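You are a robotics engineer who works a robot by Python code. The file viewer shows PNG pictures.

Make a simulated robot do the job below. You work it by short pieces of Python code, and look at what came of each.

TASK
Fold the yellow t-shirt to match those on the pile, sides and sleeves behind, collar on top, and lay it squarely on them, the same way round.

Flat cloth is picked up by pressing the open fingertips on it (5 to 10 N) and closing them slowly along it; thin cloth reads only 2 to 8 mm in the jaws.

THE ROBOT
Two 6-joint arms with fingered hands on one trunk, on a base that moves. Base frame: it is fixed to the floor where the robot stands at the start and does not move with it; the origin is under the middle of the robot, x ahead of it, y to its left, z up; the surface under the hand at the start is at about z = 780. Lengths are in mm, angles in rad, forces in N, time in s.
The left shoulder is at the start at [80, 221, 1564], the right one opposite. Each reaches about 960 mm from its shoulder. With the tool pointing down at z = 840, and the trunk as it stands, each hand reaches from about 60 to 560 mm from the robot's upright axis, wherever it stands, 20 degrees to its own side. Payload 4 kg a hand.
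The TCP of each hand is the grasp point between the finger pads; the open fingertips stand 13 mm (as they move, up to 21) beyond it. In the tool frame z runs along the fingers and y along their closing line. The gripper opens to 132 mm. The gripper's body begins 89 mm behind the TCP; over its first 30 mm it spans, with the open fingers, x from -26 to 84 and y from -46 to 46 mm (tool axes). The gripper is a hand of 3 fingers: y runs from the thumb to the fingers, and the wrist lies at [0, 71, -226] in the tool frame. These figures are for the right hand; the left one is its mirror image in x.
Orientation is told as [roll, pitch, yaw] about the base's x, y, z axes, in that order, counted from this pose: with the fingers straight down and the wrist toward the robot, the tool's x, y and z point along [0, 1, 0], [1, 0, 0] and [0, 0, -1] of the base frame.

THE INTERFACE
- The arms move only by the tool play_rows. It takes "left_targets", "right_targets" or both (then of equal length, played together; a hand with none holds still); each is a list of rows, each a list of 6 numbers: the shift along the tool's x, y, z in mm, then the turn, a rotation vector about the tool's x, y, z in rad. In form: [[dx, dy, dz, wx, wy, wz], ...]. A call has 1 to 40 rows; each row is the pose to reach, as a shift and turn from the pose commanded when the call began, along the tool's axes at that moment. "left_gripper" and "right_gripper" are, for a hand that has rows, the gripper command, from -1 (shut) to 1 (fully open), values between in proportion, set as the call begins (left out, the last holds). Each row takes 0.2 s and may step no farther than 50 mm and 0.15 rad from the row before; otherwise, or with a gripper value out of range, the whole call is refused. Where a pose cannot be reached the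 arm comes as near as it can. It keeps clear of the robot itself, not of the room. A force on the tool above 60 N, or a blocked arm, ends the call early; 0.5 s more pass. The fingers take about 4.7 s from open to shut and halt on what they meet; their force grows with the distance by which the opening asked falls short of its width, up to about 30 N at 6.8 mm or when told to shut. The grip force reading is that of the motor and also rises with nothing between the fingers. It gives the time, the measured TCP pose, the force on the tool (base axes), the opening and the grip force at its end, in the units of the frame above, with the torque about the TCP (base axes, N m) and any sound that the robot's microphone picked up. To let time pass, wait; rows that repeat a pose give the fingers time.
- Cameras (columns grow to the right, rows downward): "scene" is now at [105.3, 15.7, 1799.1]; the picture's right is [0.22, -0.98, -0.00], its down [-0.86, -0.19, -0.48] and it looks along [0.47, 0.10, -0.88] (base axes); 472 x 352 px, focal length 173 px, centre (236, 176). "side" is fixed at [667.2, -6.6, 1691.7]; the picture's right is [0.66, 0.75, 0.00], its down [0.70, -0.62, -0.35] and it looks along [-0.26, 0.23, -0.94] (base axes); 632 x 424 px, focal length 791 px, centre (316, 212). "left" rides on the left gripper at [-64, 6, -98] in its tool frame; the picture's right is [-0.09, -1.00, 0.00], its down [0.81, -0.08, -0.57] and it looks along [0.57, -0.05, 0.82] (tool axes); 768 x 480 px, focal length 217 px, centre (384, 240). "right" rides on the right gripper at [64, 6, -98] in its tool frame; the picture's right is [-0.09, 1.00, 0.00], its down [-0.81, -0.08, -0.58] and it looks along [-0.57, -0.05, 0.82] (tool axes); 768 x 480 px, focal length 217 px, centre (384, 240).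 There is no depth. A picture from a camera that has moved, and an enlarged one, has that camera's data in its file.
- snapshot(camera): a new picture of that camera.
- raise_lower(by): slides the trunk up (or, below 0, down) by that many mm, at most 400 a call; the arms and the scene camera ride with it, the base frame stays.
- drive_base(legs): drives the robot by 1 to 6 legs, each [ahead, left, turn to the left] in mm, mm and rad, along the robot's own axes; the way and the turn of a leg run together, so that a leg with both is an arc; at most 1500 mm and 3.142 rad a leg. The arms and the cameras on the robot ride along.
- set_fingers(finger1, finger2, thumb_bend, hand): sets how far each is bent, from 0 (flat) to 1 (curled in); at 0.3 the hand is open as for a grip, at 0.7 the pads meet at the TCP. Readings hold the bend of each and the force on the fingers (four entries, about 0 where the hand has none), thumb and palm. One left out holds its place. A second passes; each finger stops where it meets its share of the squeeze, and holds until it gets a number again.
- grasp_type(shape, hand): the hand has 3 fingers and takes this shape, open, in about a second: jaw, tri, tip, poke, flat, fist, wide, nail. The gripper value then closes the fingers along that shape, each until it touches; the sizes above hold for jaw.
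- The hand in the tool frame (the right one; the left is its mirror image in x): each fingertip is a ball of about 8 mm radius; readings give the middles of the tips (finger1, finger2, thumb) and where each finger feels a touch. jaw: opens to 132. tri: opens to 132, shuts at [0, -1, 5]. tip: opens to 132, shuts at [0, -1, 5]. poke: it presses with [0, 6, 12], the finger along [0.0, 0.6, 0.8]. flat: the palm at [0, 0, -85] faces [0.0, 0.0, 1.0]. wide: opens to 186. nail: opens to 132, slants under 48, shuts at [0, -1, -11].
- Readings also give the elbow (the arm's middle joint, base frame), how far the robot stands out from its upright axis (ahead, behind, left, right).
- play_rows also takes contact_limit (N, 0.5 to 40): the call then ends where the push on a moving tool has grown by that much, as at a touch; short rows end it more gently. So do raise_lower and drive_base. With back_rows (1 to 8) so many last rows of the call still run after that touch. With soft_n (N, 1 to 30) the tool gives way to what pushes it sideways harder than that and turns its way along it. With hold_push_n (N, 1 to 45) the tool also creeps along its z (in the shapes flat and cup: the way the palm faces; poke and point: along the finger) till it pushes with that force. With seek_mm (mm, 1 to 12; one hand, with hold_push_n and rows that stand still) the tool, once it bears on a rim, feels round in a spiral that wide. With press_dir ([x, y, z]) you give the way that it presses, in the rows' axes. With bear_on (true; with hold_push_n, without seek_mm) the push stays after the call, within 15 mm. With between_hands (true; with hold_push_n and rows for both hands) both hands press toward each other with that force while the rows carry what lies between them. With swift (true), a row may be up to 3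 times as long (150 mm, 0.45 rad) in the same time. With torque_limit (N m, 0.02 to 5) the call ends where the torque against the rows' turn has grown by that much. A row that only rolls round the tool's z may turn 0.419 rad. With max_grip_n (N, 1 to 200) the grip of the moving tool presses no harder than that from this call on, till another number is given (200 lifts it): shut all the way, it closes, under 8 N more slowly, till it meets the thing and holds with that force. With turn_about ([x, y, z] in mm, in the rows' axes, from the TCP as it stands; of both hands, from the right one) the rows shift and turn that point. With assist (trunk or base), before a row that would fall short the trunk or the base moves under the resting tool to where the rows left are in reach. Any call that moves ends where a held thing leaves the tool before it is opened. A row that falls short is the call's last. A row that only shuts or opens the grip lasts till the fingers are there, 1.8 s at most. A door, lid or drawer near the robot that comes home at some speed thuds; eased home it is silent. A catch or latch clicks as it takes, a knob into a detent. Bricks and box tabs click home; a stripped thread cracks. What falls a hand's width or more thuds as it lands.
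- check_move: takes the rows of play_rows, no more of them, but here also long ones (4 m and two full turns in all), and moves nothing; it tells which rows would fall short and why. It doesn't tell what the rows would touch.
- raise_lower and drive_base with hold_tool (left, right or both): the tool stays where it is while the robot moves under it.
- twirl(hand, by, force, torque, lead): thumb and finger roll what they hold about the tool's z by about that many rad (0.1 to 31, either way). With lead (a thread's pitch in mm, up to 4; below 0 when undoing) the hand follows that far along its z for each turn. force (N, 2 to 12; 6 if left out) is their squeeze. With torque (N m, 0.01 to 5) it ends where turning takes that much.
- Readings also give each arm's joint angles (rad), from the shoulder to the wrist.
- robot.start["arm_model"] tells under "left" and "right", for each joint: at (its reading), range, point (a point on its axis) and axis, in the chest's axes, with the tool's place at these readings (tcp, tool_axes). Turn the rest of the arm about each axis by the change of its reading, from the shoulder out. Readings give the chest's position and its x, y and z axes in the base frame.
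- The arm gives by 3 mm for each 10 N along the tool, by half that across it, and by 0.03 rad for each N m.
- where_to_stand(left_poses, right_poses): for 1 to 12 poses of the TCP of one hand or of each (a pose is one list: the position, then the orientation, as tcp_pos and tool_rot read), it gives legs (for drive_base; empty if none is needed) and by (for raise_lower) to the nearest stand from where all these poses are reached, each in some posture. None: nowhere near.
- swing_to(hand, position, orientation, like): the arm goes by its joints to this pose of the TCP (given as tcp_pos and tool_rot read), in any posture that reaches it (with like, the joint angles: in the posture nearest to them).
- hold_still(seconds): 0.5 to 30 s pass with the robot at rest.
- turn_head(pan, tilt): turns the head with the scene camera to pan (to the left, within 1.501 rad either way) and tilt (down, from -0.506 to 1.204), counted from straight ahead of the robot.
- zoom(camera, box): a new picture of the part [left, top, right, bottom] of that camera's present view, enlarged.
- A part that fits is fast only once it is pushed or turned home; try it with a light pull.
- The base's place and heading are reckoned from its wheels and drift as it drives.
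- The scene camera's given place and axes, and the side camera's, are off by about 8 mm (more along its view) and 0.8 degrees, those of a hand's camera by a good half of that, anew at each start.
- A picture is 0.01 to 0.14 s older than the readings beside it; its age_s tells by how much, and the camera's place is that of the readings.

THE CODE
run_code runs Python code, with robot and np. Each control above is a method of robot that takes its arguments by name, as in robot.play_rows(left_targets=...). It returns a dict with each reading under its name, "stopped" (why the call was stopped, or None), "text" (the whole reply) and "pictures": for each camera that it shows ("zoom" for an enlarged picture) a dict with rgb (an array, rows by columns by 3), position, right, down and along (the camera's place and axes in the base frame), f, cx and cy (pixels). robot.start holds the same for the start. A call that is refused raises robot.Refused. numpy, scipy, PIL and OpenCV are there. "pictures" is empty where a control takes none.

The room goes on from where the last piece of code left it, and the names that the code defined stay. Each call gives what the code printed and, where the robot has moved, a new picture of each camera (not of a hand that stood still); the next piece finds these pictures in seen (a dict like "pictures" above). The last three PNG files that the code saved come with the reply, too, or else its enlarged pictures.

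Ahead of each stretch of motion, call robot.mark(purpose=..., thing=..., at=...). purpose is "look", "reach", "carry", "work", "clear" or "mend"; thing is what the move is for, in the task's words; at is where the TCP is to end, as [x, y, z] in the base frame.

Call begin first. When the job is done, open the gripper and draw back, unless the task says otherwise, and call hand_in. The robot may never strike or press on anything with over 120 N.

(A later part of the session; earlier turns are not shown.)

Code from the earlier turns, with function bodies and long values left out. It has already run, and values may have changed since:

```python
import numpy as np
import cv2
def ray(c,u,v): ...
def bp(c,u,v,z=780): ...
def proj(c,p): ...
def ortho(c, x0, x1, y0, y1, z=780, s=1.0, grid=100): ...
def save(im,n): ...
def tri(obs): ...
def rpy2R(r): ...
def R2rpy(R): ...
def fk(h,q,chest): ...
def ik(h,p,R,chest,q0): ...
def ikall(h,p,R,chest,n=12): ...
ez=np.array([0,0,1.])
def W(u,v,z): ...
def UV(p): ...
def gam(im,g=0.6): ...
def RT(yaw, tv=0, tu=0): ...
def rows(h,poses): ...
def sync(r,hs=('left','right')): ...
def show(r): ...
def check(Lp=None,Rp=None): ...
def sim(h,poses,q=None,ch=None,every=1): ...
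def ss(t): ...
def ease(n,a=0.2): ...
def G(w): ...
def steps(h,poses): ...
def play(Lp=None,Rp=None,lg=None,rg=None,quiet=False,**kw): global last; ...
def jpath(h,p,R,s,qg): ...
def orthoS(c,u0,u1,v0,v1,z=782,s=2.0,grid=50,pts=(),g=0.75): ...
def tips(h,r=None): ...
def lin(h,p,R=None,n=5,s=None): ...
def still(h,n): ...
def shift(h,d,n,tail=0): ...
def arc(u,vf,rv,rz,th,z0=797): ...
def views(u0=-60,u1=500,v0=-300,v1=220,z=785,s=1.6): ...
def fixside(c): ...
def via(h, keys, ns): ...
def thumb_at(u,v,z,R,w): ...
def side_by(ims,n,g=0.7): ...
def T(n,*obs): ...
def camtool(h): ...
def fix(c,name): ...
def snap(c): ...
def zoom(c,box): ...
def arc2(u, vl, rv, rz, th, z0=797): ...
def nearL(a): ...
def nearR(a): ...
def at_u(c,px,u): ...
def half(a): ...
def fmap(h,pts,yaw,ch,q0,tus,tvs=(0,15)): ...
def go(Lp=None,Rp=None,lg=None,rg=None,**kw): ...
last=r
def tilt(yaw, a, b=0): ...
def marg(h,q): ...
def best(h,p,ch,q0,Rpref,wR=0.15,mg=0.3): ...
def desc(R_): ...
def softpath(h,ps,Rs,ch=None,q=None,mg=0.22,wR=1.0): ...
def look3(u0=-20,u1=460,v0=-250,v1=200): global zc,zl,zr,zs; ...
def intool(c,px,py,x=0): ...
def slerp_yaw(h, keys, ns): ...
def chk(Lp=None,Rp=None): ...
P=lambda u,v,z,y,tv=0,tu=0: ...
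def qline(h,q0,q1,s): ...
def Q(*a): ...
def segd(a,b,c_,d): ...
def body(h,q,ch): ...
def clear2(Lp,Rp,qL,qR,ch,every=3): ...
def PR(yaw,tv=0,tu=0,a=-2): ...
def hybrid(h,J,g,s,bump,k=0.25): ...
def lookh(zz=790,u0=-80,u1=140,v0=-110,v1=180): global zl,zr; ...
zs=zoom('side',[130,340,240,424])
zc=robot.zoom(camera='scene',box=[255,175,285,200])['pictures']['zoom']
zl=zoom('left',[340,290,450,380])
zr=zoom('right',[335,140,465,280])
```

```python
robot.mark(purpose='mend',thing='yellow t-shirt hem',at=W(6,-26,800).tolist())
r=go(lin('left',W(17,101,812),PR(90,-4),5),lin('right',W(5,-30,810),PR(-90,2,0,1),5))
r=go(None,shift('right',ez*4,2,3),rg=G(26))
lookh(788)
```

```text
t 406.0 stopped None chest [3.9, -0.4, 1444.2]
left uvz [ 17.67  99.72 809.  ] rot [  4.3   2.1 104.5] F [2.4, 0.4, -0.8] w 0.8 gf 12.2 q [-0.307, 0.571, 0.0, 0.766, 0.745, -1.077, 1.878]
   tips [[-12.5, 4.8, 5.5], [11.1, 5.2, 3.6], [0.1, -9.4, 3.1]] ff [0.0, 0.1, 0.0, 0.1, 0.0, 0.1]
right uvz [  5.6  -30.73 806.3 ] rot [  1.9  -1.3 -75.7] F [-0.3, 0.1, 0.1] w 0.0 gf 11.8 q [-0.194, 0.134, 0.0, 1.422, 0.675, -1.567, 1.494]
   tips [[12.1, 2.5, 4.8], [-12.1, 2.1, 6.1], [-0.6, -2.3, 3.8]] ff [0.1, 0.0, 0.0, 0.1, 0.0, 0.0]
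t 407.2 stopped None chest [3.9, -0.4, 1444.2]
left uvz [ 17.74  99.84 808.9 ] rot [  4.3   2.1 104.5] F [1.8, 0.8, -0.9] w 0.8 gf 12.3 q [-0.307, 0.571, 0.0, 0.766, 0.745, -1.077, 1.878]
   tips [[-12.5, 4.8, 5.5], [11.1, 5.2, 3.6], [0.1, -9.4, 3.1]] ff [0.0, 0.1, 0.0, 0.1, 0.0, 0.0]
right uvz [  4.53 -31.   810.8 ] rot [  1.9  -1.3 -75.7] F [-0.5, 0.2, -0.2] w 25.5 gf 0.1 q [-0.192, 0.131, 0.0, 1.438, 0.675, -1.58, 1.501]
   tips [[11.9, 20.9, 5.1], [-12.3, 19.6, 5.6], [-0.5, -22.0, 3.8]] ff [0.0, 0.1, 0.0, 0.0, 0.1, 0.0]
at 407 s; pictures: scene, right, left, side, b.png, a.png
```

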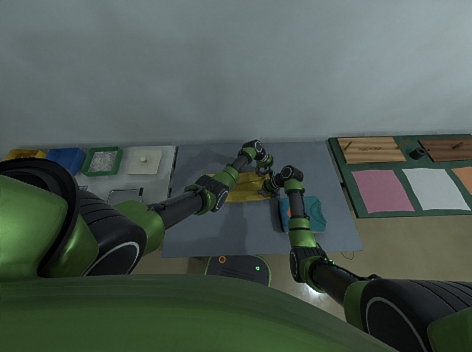

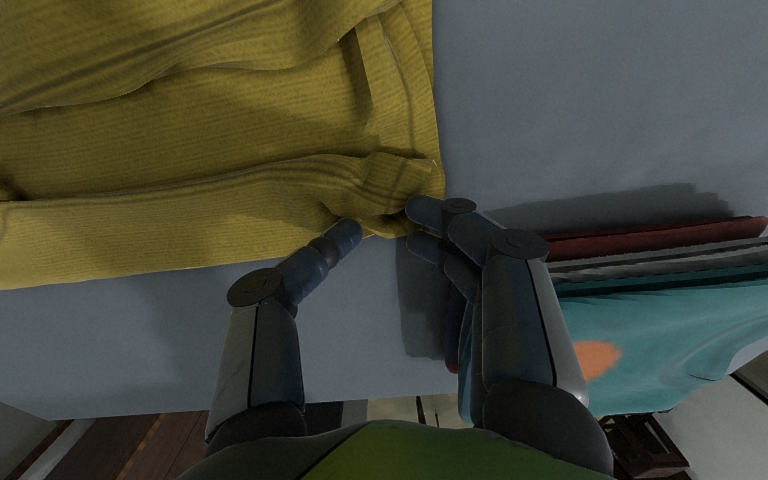

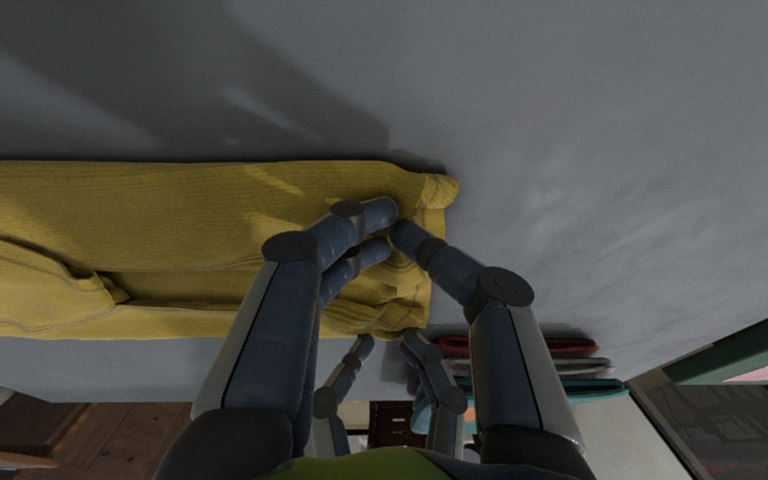

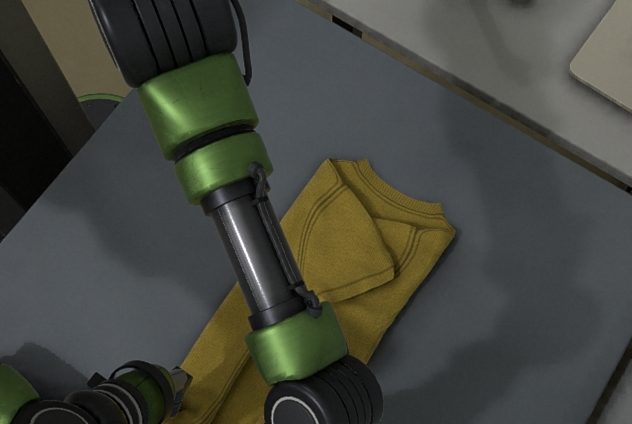

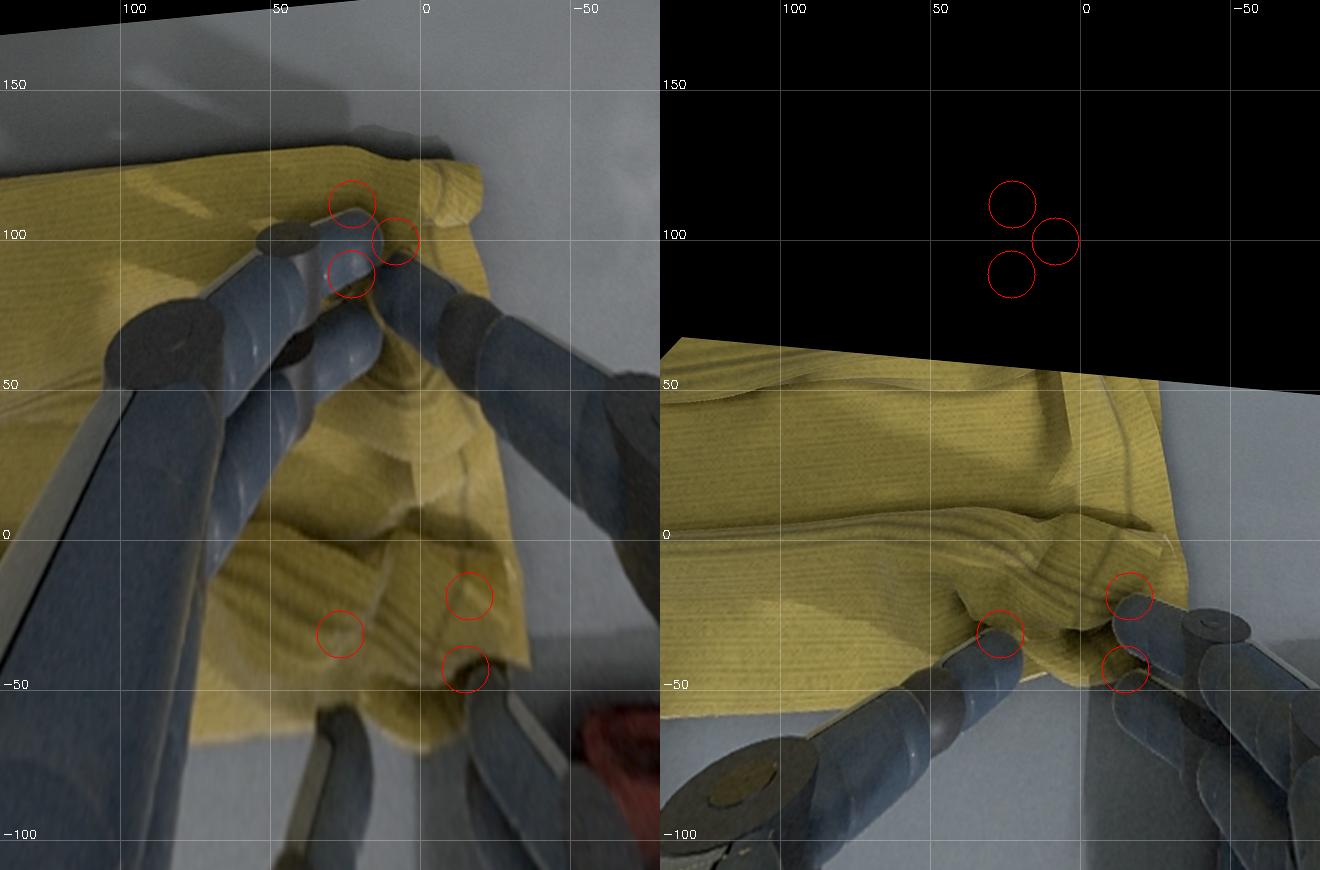

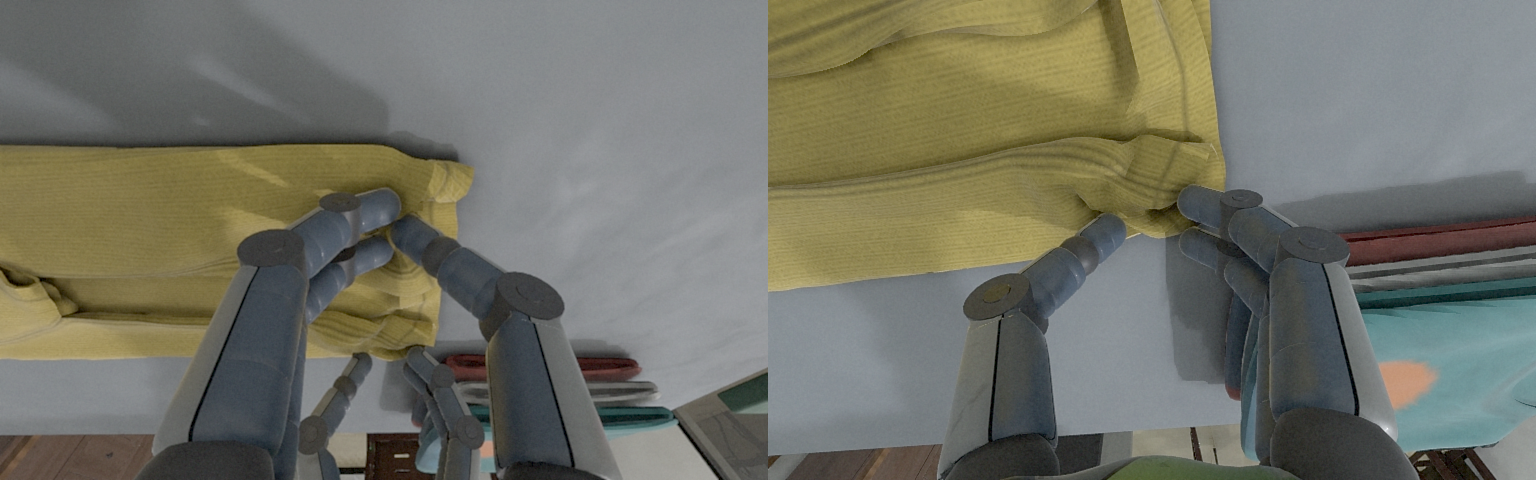

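```python
Rr_=PR(-90,1,0,2)
Rp=via('right',[(W(5,-28,828),Rr_),(W(6,-19,826),Rr_),(W(6,-19,805),Rr_)],[2,2,3])
Lp=lin('left',W(17,101,812),PR(90,-10),7)
r=go(Lp,Rp)
r=play(None,still('right',5),hold_push_n=7)
print(tips('right').round(1))
lookh(786)
```

```text
t 409.0 stopped None chest [4.3, -0.4, 1444.2]
left uvz [ 17.84 100.28 808.4 ] rot [  9.9   1.8 104.7] F [1.9, 0.5, -1.3] w 0.8 gf 12.1 q [-0.29, 0.686, 0.0, 0.553, 0.801, -1.089, 1.843]
   tips [[-12.5, 4.8, 5.5], [11.1, 5.2, 3.6], [0.1, -9.4, 3.1]] ff [0.0, 0.0, 0.0, 0.0, 0.1, 0.0]
right uvz [  5.88 -19.62 801.9 ] rot [  0.7  -2.3 -75.7] F [-0.1, -0.1, 0.3] w 25.8 gf 0.0 q [-0.206, 0.178, 0.0, 1.356, 0.656, -1.559, 1.504]
   tips [[11.9, 20.9, 5.1], [-12.3, 19.6, 5.6], [-0.5, -22.0, 3.8]] ff [0.1, 0.1, 0.1, 0.0, 0.0, 0.0]
t 410.3 stopped None chest [3.2, -0.3, 1444.2]
left uvz [ 18.06  99.82 808.6 ] rot [  9.8   1.8 104.7] F [1.6, 0.7, -1.2] w 0.8 gf 11.9 q [-0.29, 0.688, 0.0, 0.548, 0.803, -1.087, 1.841]
   tips [[-12.5, 4.8, 5.5], [11.1, 5.2, 3.6], [0.1, -9.4, 3.1]] ff [0.0, 0.0, 0.1, 0.0, 0.0, 0.0]
right uvz [  6.1  -19.25 798.6 ] rot [  0.8  -2.1 -75.6] F [-1.8, 0.1, 7.2] w 25.5 gf 0.0 q [-0.202, 0.183, 0.0, 1.339, 0.661, -1.55, 1.492]
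   tips [[11.9, 20.6, 4.7], [-12.3, 19.6, 5.6], [-0.8, -20.9, 4.2]] ff [0.1, 0.0, 0.0, 0.0, 0.0, 0.0]
[[-14.6  -7.2 794.8]
 [-13.7 -31.4 793.6]
 [ 26.8 -20.1 793.6]]
at 410 s; pictures: scene, right, left, side, b.png, a.png
```

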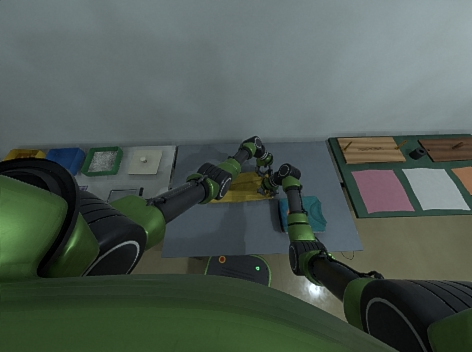

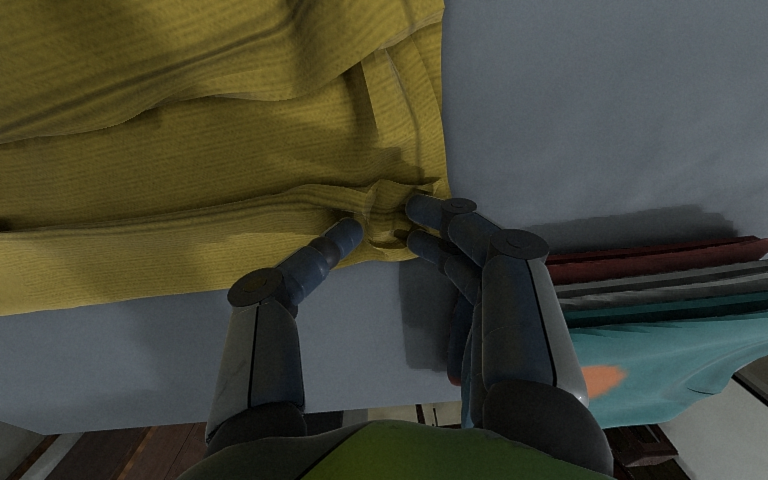

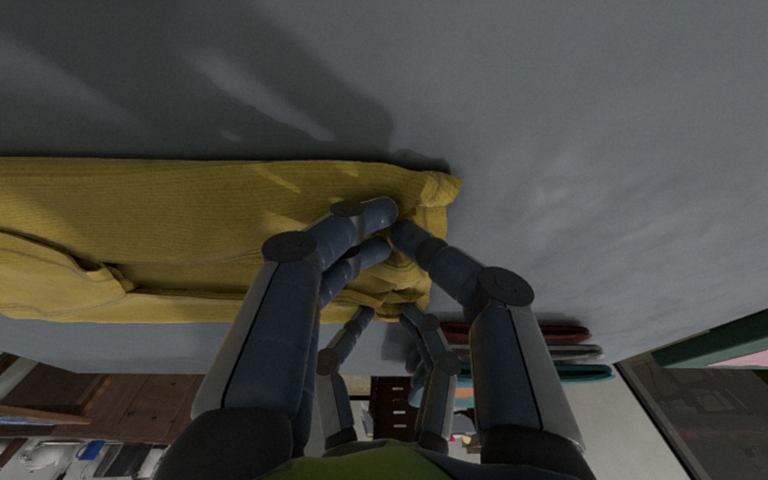

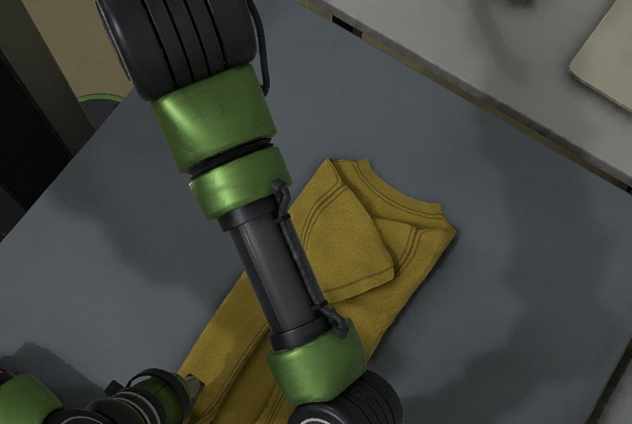

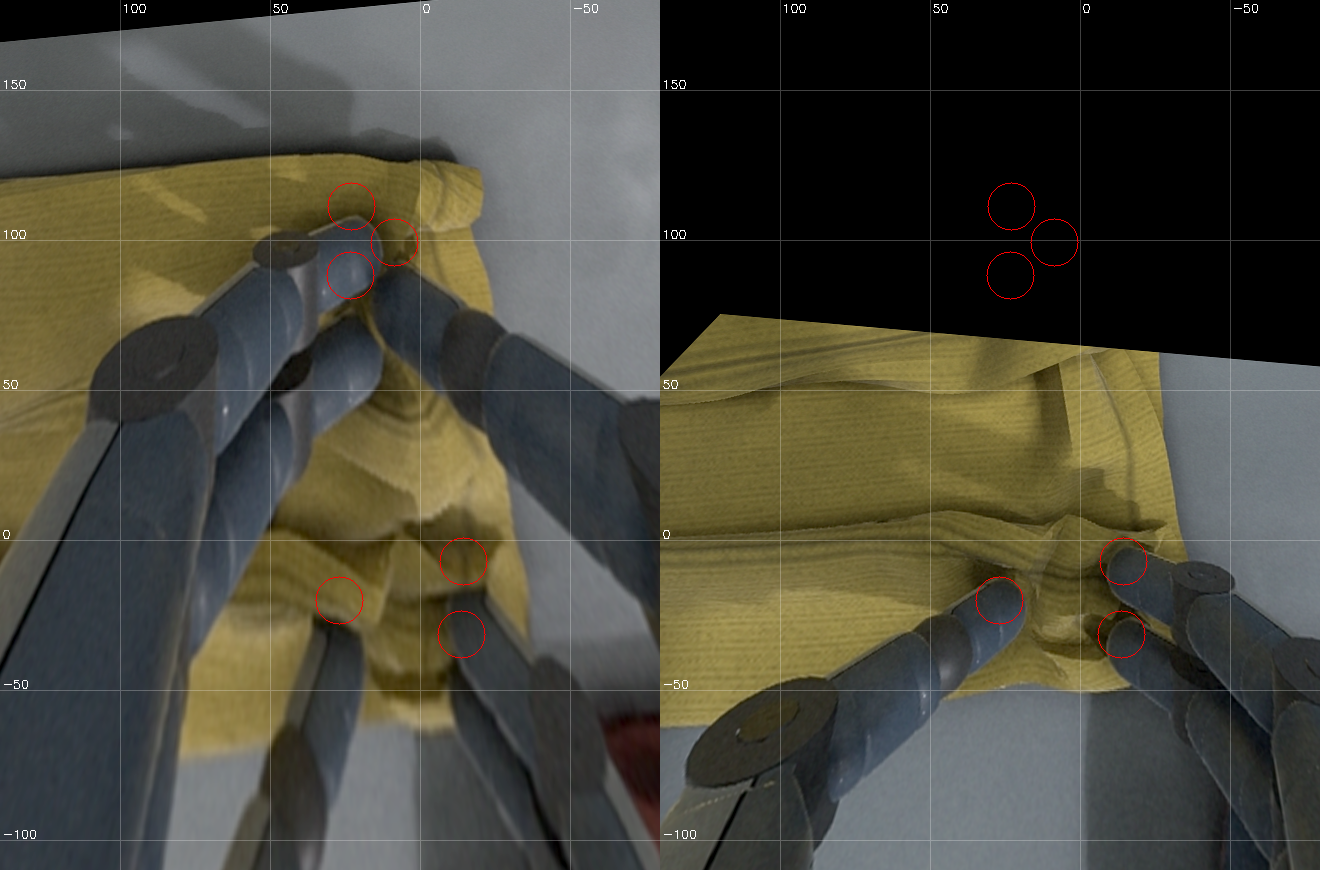

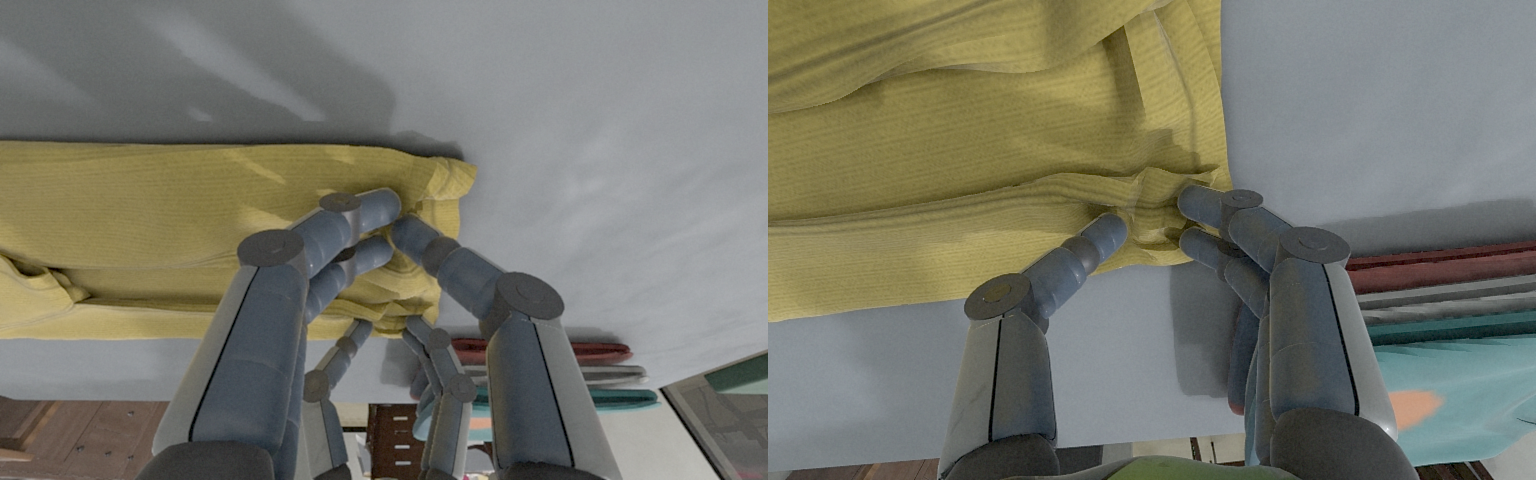

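```python
r=play(None,still('right',7),rg=-1,hold_push_n=7,max_grip_n=12)
print(tips('right').round(1))
zl=zoom('left',[330,270,450,370]);zr=zoom('right',[325,140,465,280])
save(gam(zl['rgb'],0.55),'a.png');save(gam(zr['rgb'],0.55),'b.png')
```

```text
t 413.6 stopped None chest [3.6, -0.2, 1444.1]
left uvz [ 17.98 100.11 808.6 ] rot [  9.8   1.8 104.7] F [2.0, 0.5, -1.4] w 0.8 gf 11.9 q [-0.29, 0.688, 0.0, 0.55, 0.801, -1.089, 1.841]
   tips [[-12.5, 4.8, 5.5], [11.1, 5.2, 3.6], [0.1, -9.4, 3.1]] ff [0.0, 0.0, 0.1, 0.1, 0.0, 0.1]
right uvz [  6.12 -18.53 797.7 ] rot [  0.9  -2.2 -75.7] F [-0.2, 0.3, 7.5] w 0.0 gf 11.7 q [-0.204, 0.183, 0.0, 1.337, 0.66, -1.545, 1.492]
   tips [[11.0, 2.3, 5.0], [-12.3, 3.1, 4.7], [-0.3, -11.1, 3.8]] ff [0.1, 0.0, 0.1, 0.0, 0.1, 0.0]
[[  3.7  -7.4 793. ]
 [  2.8 -30.7 792.9]
 [ 17.1 -18.8 793.5]]
at 414 s; pictures: scene, right, side, a.png, b.png
```

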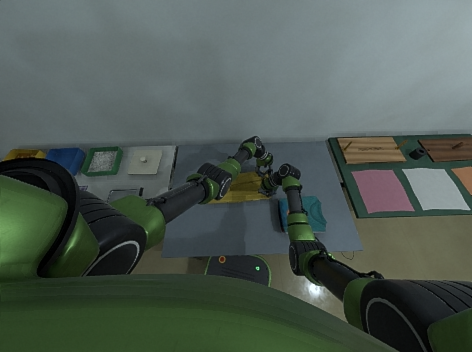

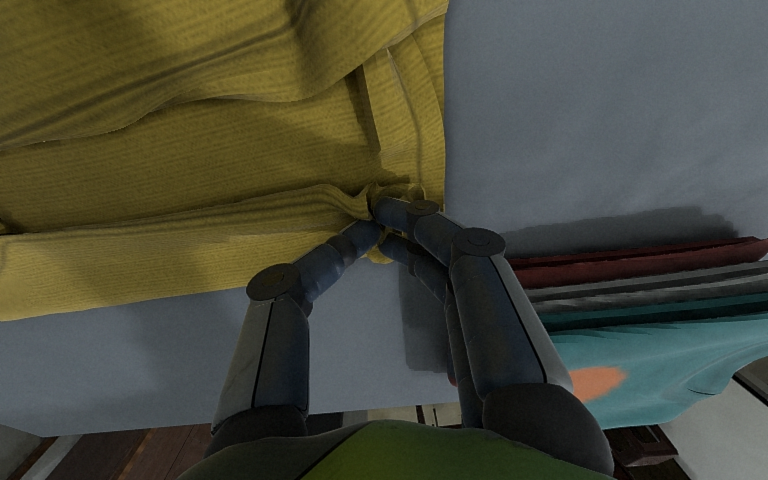

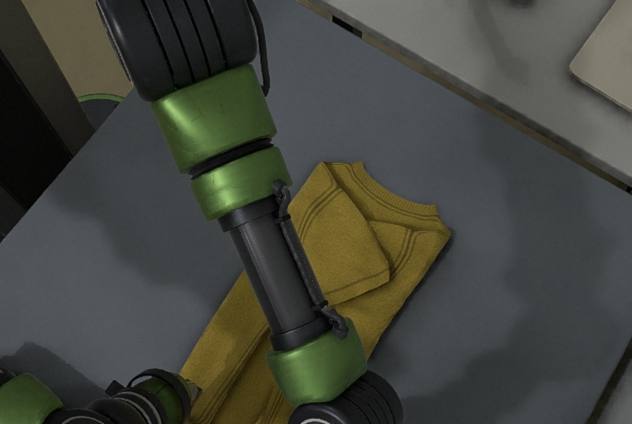

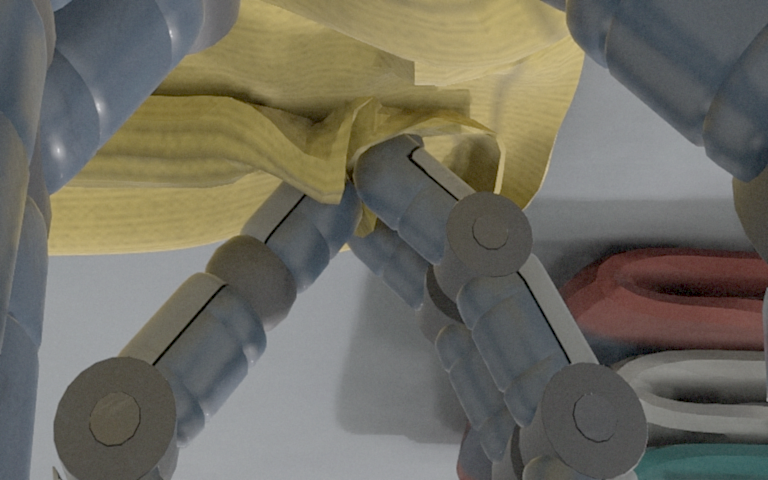

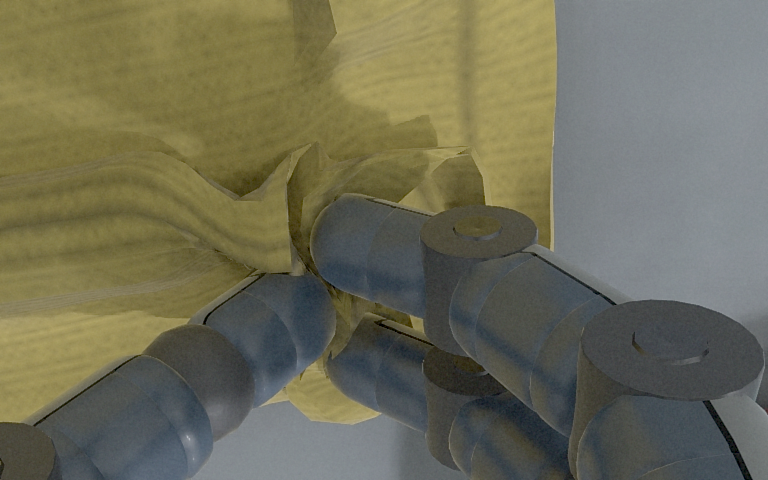

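```python
robot.mark(purpose='work',thing='yellow t-shirt hem',at=W(355,-35,825).tolist())
r=go(lin('left',W(40,99,850),PR(90,-8),6),lin('right',W(32,-21,850),PR(-90,4,0,0),6))
zl=zoom('left',[234,120,534,400]);zr=zoom('right',[234,0,534,300])
side_by([zl['rgb'],zr['rgb']],'a.png',0.6)
zs=zoom('side',[110,30,600,424]);save(orthoS(zs,-20,460,-200,200,z=786,s=2),'b.png')
zc=robot.zoom(camera='scene',box=[215,150,295,215])['pictures']['zoom']
save(gam(cv2.resize(zc['rgb'],None,fx=2,fy=2,interpolation=cv2.INTER_CUBIC),0.7),'c.png')
```

```text
t 415.2 stopped None chest [3.8, -0.1, 1444.1]
left uvz [ 41.47  97.39 847.  ] rot [  8.2   1.9 104.7] F [1.9, 0.6, -1.9] w 0.8 gf 12.4 q [-0.262, 0.524, 0.0, 0.955, 0.728, -1.262, 1.984]
   tips [[-12.5, 4.8, 5.5], [11.1, 5.2, 3.6], [0.1, -9.4, 3.1]] ff [0.0, 0.0, 0.0, 0.0, 0.1, 0.1]
right uvz [ 31.57 -21.68 846.2 ] rot [  3.8   0.  -75.8] F [0.0, -0.5, -0.3] w 0.0 gf 11.5 q [-0.243, 0.127, 0.0, 1.541, 0.698, -1.595, 1.585]
   tips [[11.0, 2.3, 5.0], [-11.5, 2.1, 4.8], [-0.2, -9.7, 3.5]] ff [0.1, 0.0, 0.1, 0.0, 0.1, 0.0]
at 417 s; pictures: scene, right, left, side, a.png, b.png, c.png
```

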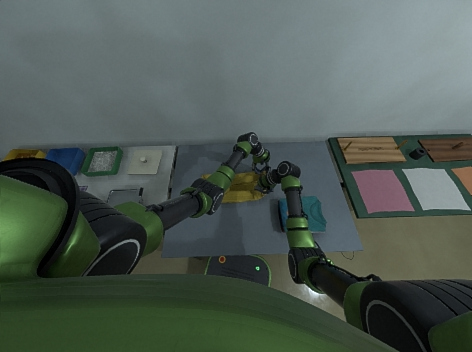

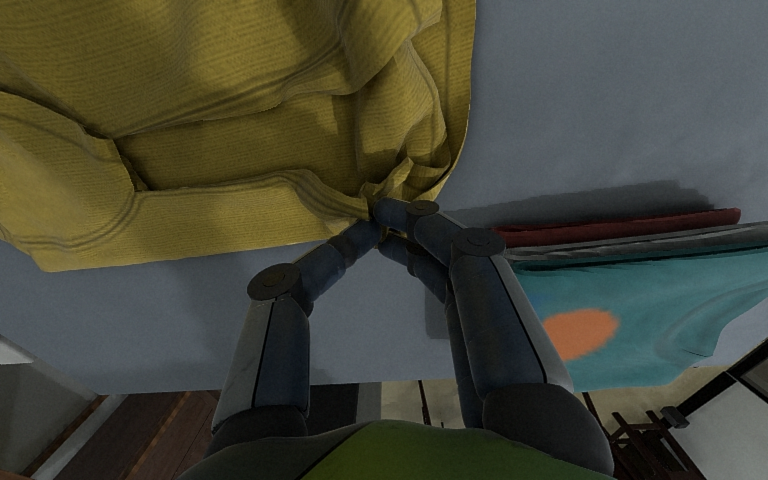

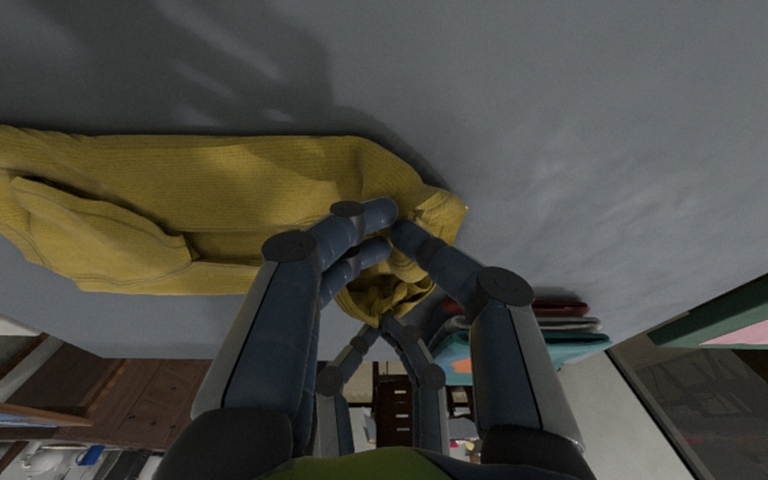

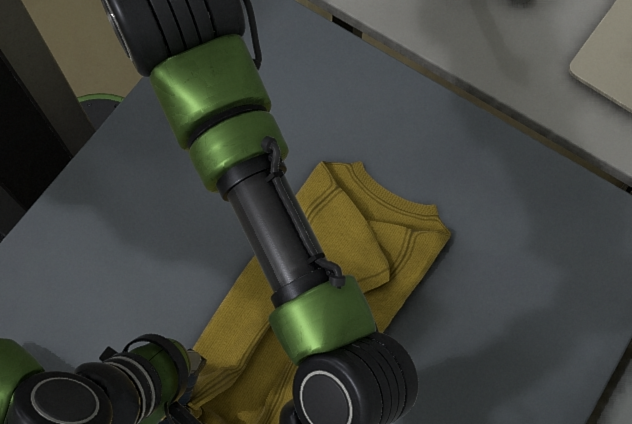

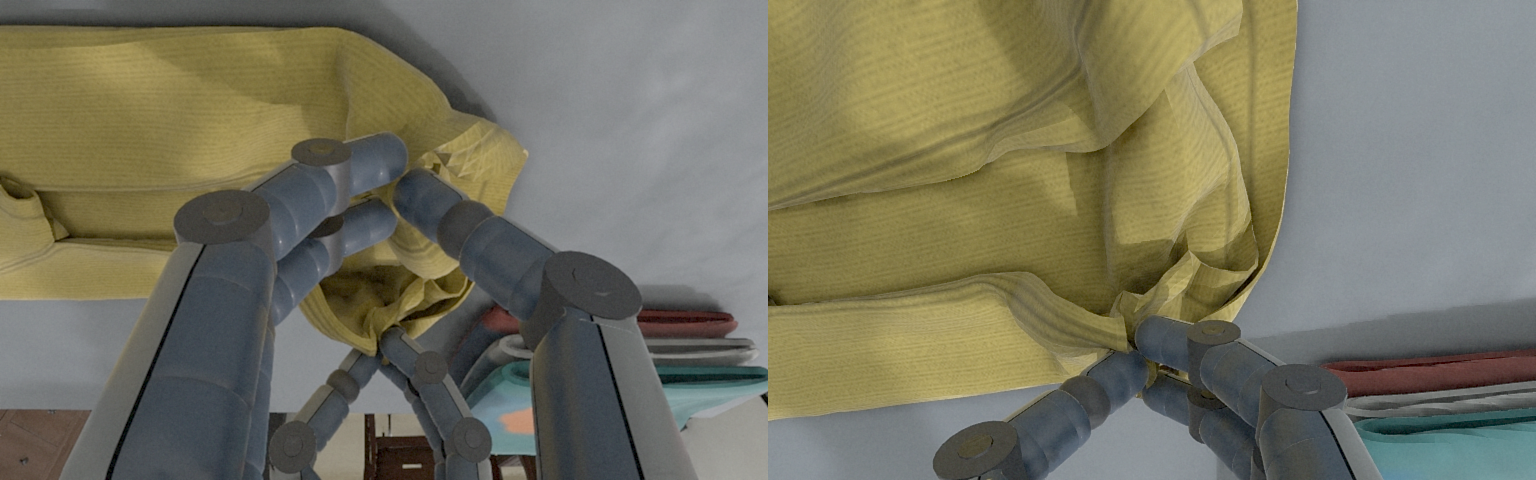

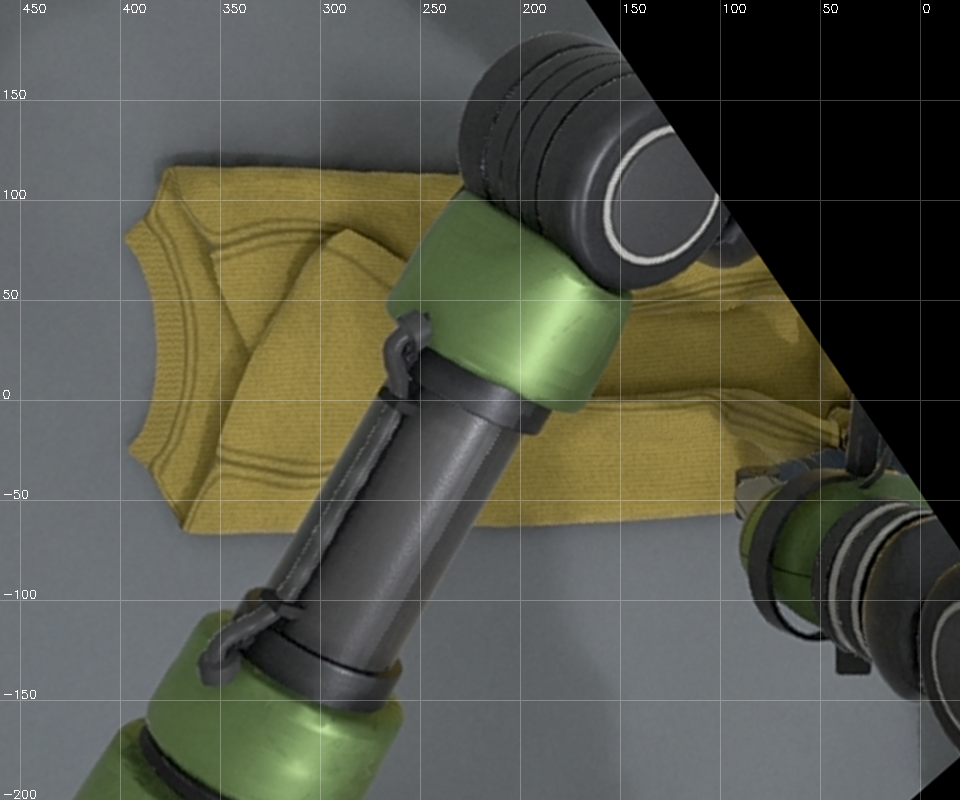

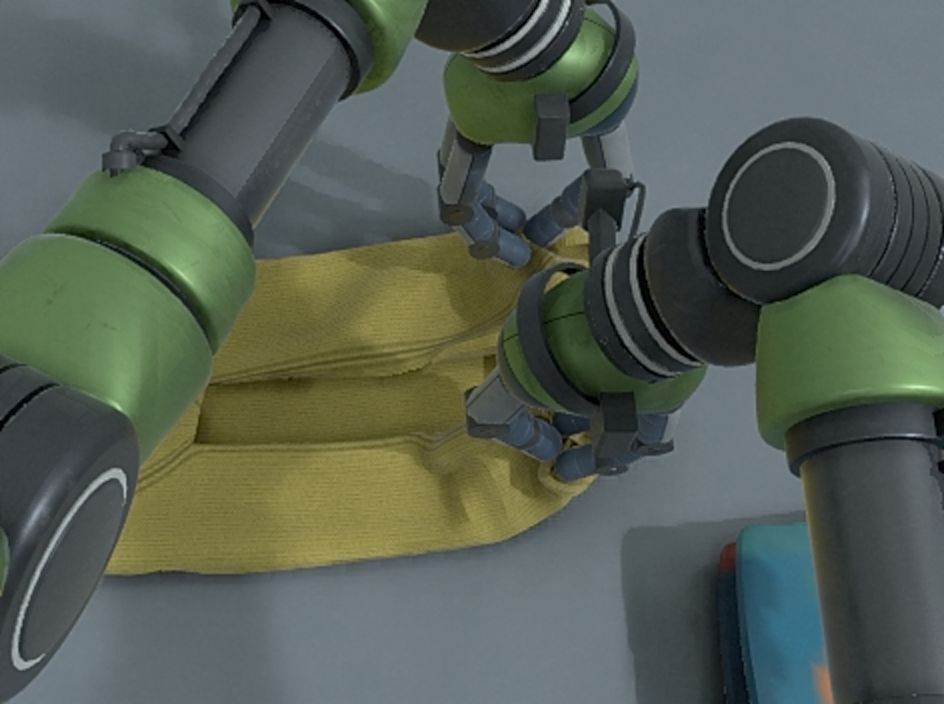

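```python
ch=np.array(last['chest position'])
qL=np.array(last['left_joint angles']);qR=np.array(last['right_joint angles'])
KL=[(W(105,96,905),PR(90,-7,-8)),(W(185,92,940),PR(90,-6,-20)),(W(262,89,903),PR(90,-6,-34)),(W(295,87,858),PR(90,-6,-42))]
KR=[(W(100,-24,905),PR(-90,3,-6,0)),(W(182,-28,940),PR(-90,3,-15,0)),(W(260,-31,903),PR(-90,3,-25,0)),(W(293,-33,858),PR(-90,3,-30,0))]
Lp=via('left',KL,[5,5,5,5]);Rp=via('right',KR,[5,5,5,5])
print(steps('left',Lp),steps('right',Rp))
Le=[(W(312,87,824),PR(90,-6,-45))];Re=[(W(310,-33,824),PR(-90,3,-32,0))]
clear2(Lp+Le,Rp+Re,qL,qR,ch,3)
chk(Lp+Le,Rp+Re)
```

```text
(np.float64(22.449886629019677), 0.05298893864273481) (np.float64(23.059887649198078), 0.03848297900762612)
0 err 0 0 [-0.25  0.53  0.96  0.74 -1.27  1.98] [-0.26  0.14  1.54  0.69 -1.6   1.61] clr 13 hand cam dq 0.01 0.02
3 err 0 0 [-0.15  0.4   1.25  0.81 -1.42  1.99] [-0.4   0.16  1.64  0.61 -1.63  1.8 ] clr 10 hand cam dq 0.09 0.07
6 err 0 0 [-0.02  0.32  1.42  0.93 -1.52  1.96] [-0.55  0.21  1.67  0.5  -1.66  1.96] clr 9 hand cam dq 0.05 0.05
9 err 0 0 [ 0.13  0.26  1.5   1.08 -1.61  1.89] [-0.7   0.29  1.62  0.37 -1.66  2.09] clr 8 hand cam dq 0.05 0.05
12 err 0 0 [ 0.29  0.24  1.41  1.24 -1.67  1.73] [-0.84  0.38  1.44  0.24 -1.59  2.18] clr 8 hand cam dq 0.06 0.08
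15 err 0 0 [ 0.41  0.26  1.23  1.35 -1.73  1.56] [-0.92  0.47  1.21  0.16 -1.49  2.24] clr 9 hand cam dq 0.07 0.07
18 err 0 0 [ 0.48  0.32  0.99  1.39 -1.77  1.38] [-0.97  0.55  0.97  0.1  -1.37  2.28] clr 10 hand cam dq 0.07 0.07
20 err 0 0 [ 0.53  0.45  0.61  1.38 -1.8   1.14] [-1.01  0.69  0.61  0.07 -1.17  2.31] clr 5 fore wrist dq 0.35 0.34
worst (np.float64(4.751389179109594), 'fore', 'wrist', 20)
every row is in reach
left fingertips at the last pose, as now bent (base frame): [[543.0, 256.0, 813.0], [519.0, 250.0, 816.0], [534.0, 245.0, 826.0]]
right fingertips at the last pose, as now bent (base frame): [[431.0, 219.0, 818.0], [407.0, 214.0, 816.0], [416.0, 228.0, 812.0]]
at 421 s; pictures: scene, side
```

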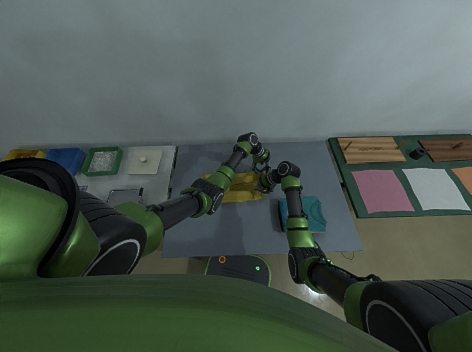

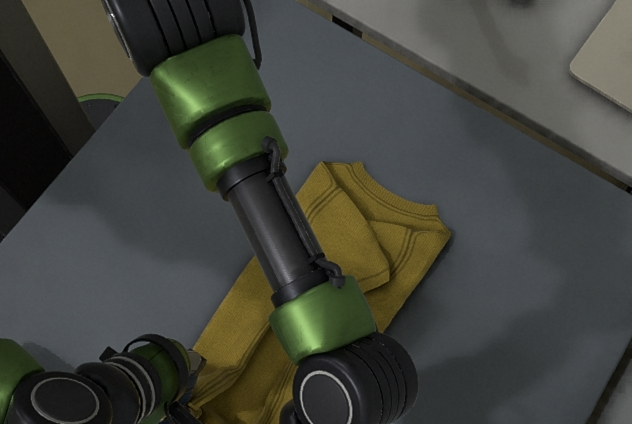

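```python
KR=[(W(100,-24,905),PR(-90,3,-5,0)),(W(182,-28,940),PR(-90,3,-12,0)),(W(260,-31,903),PR(-90,3,-20,0))]
KL=[(W(105,96,905),PR(90,-7,-8)),(W(185,92,940),PR(90,-6,-20)),(W(262,89,903),PR(90,-6,-34))]
Lp=via('left',KL,[5,5,6]);Rp=via('right',KR,[5,5,6])
r=go(Lp,Rp)
def lookA(box=[195,145,285,220]):
    global zl,zr,zs,zc
    zl=zoom('left',[184,40,684,440]);zr=zoom('right',[184,0,684,400])
    side_by([zl['rgb'],zr['rgb']],'a.png',0.6)
    zs=zoom('side',[110,30,600,424]);save(orthoS(zs,60,460,-150,200,z=790,s=2.4),'b.png')
    zc=robot.zoom(camera='scene',box=box)['pictures']['zoom']
    save(gam(cv2.resize(zc['rgb'],None,fx=2,fy=2,interpolation=cv2.INTER_CUBIC),0.7),'c.png')
lookA()
```

```text
t 425.9 stopped None chest [3.2, 1.9, 1444.1]
left uvz [262.76  87.06 899.9 ] rot [  7.7  35.5 108.6] F [3.8, 1.1, -2.0] w 0.4 gf 12.3 q [0.375, 0.234, 0.0, 1.314, 1.318, -1.717, 1.62]
   tips [[-11.7, 4.4, 5.1], [11.1, 5.2, 3.6], [0.1, -9.4, 3.1]] ff [0.0, 0.0, 0.0, 0.1, 0.0, 0.0]
right uvz [260.27 -31.89 898.7 ] rot [  3.3 -20.  -77. ] F [-0.9, -0.2, -0.2] w 0.0 gf 11.9 q [-0.876, 0.391, 0.0, 1.361, 0.25, -1.497, 2.203]
   tips [[11.0, 2.3, 5.0], [-11.5, 2.1, 4.8], [-0.2, -9.7, 3.5]] ff [0.0, 0.0, 0.1, 0.0, 0.0, 0.1]
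at 428 s; pictures: scene, right, left, side, a.png, b.png, c.png
```

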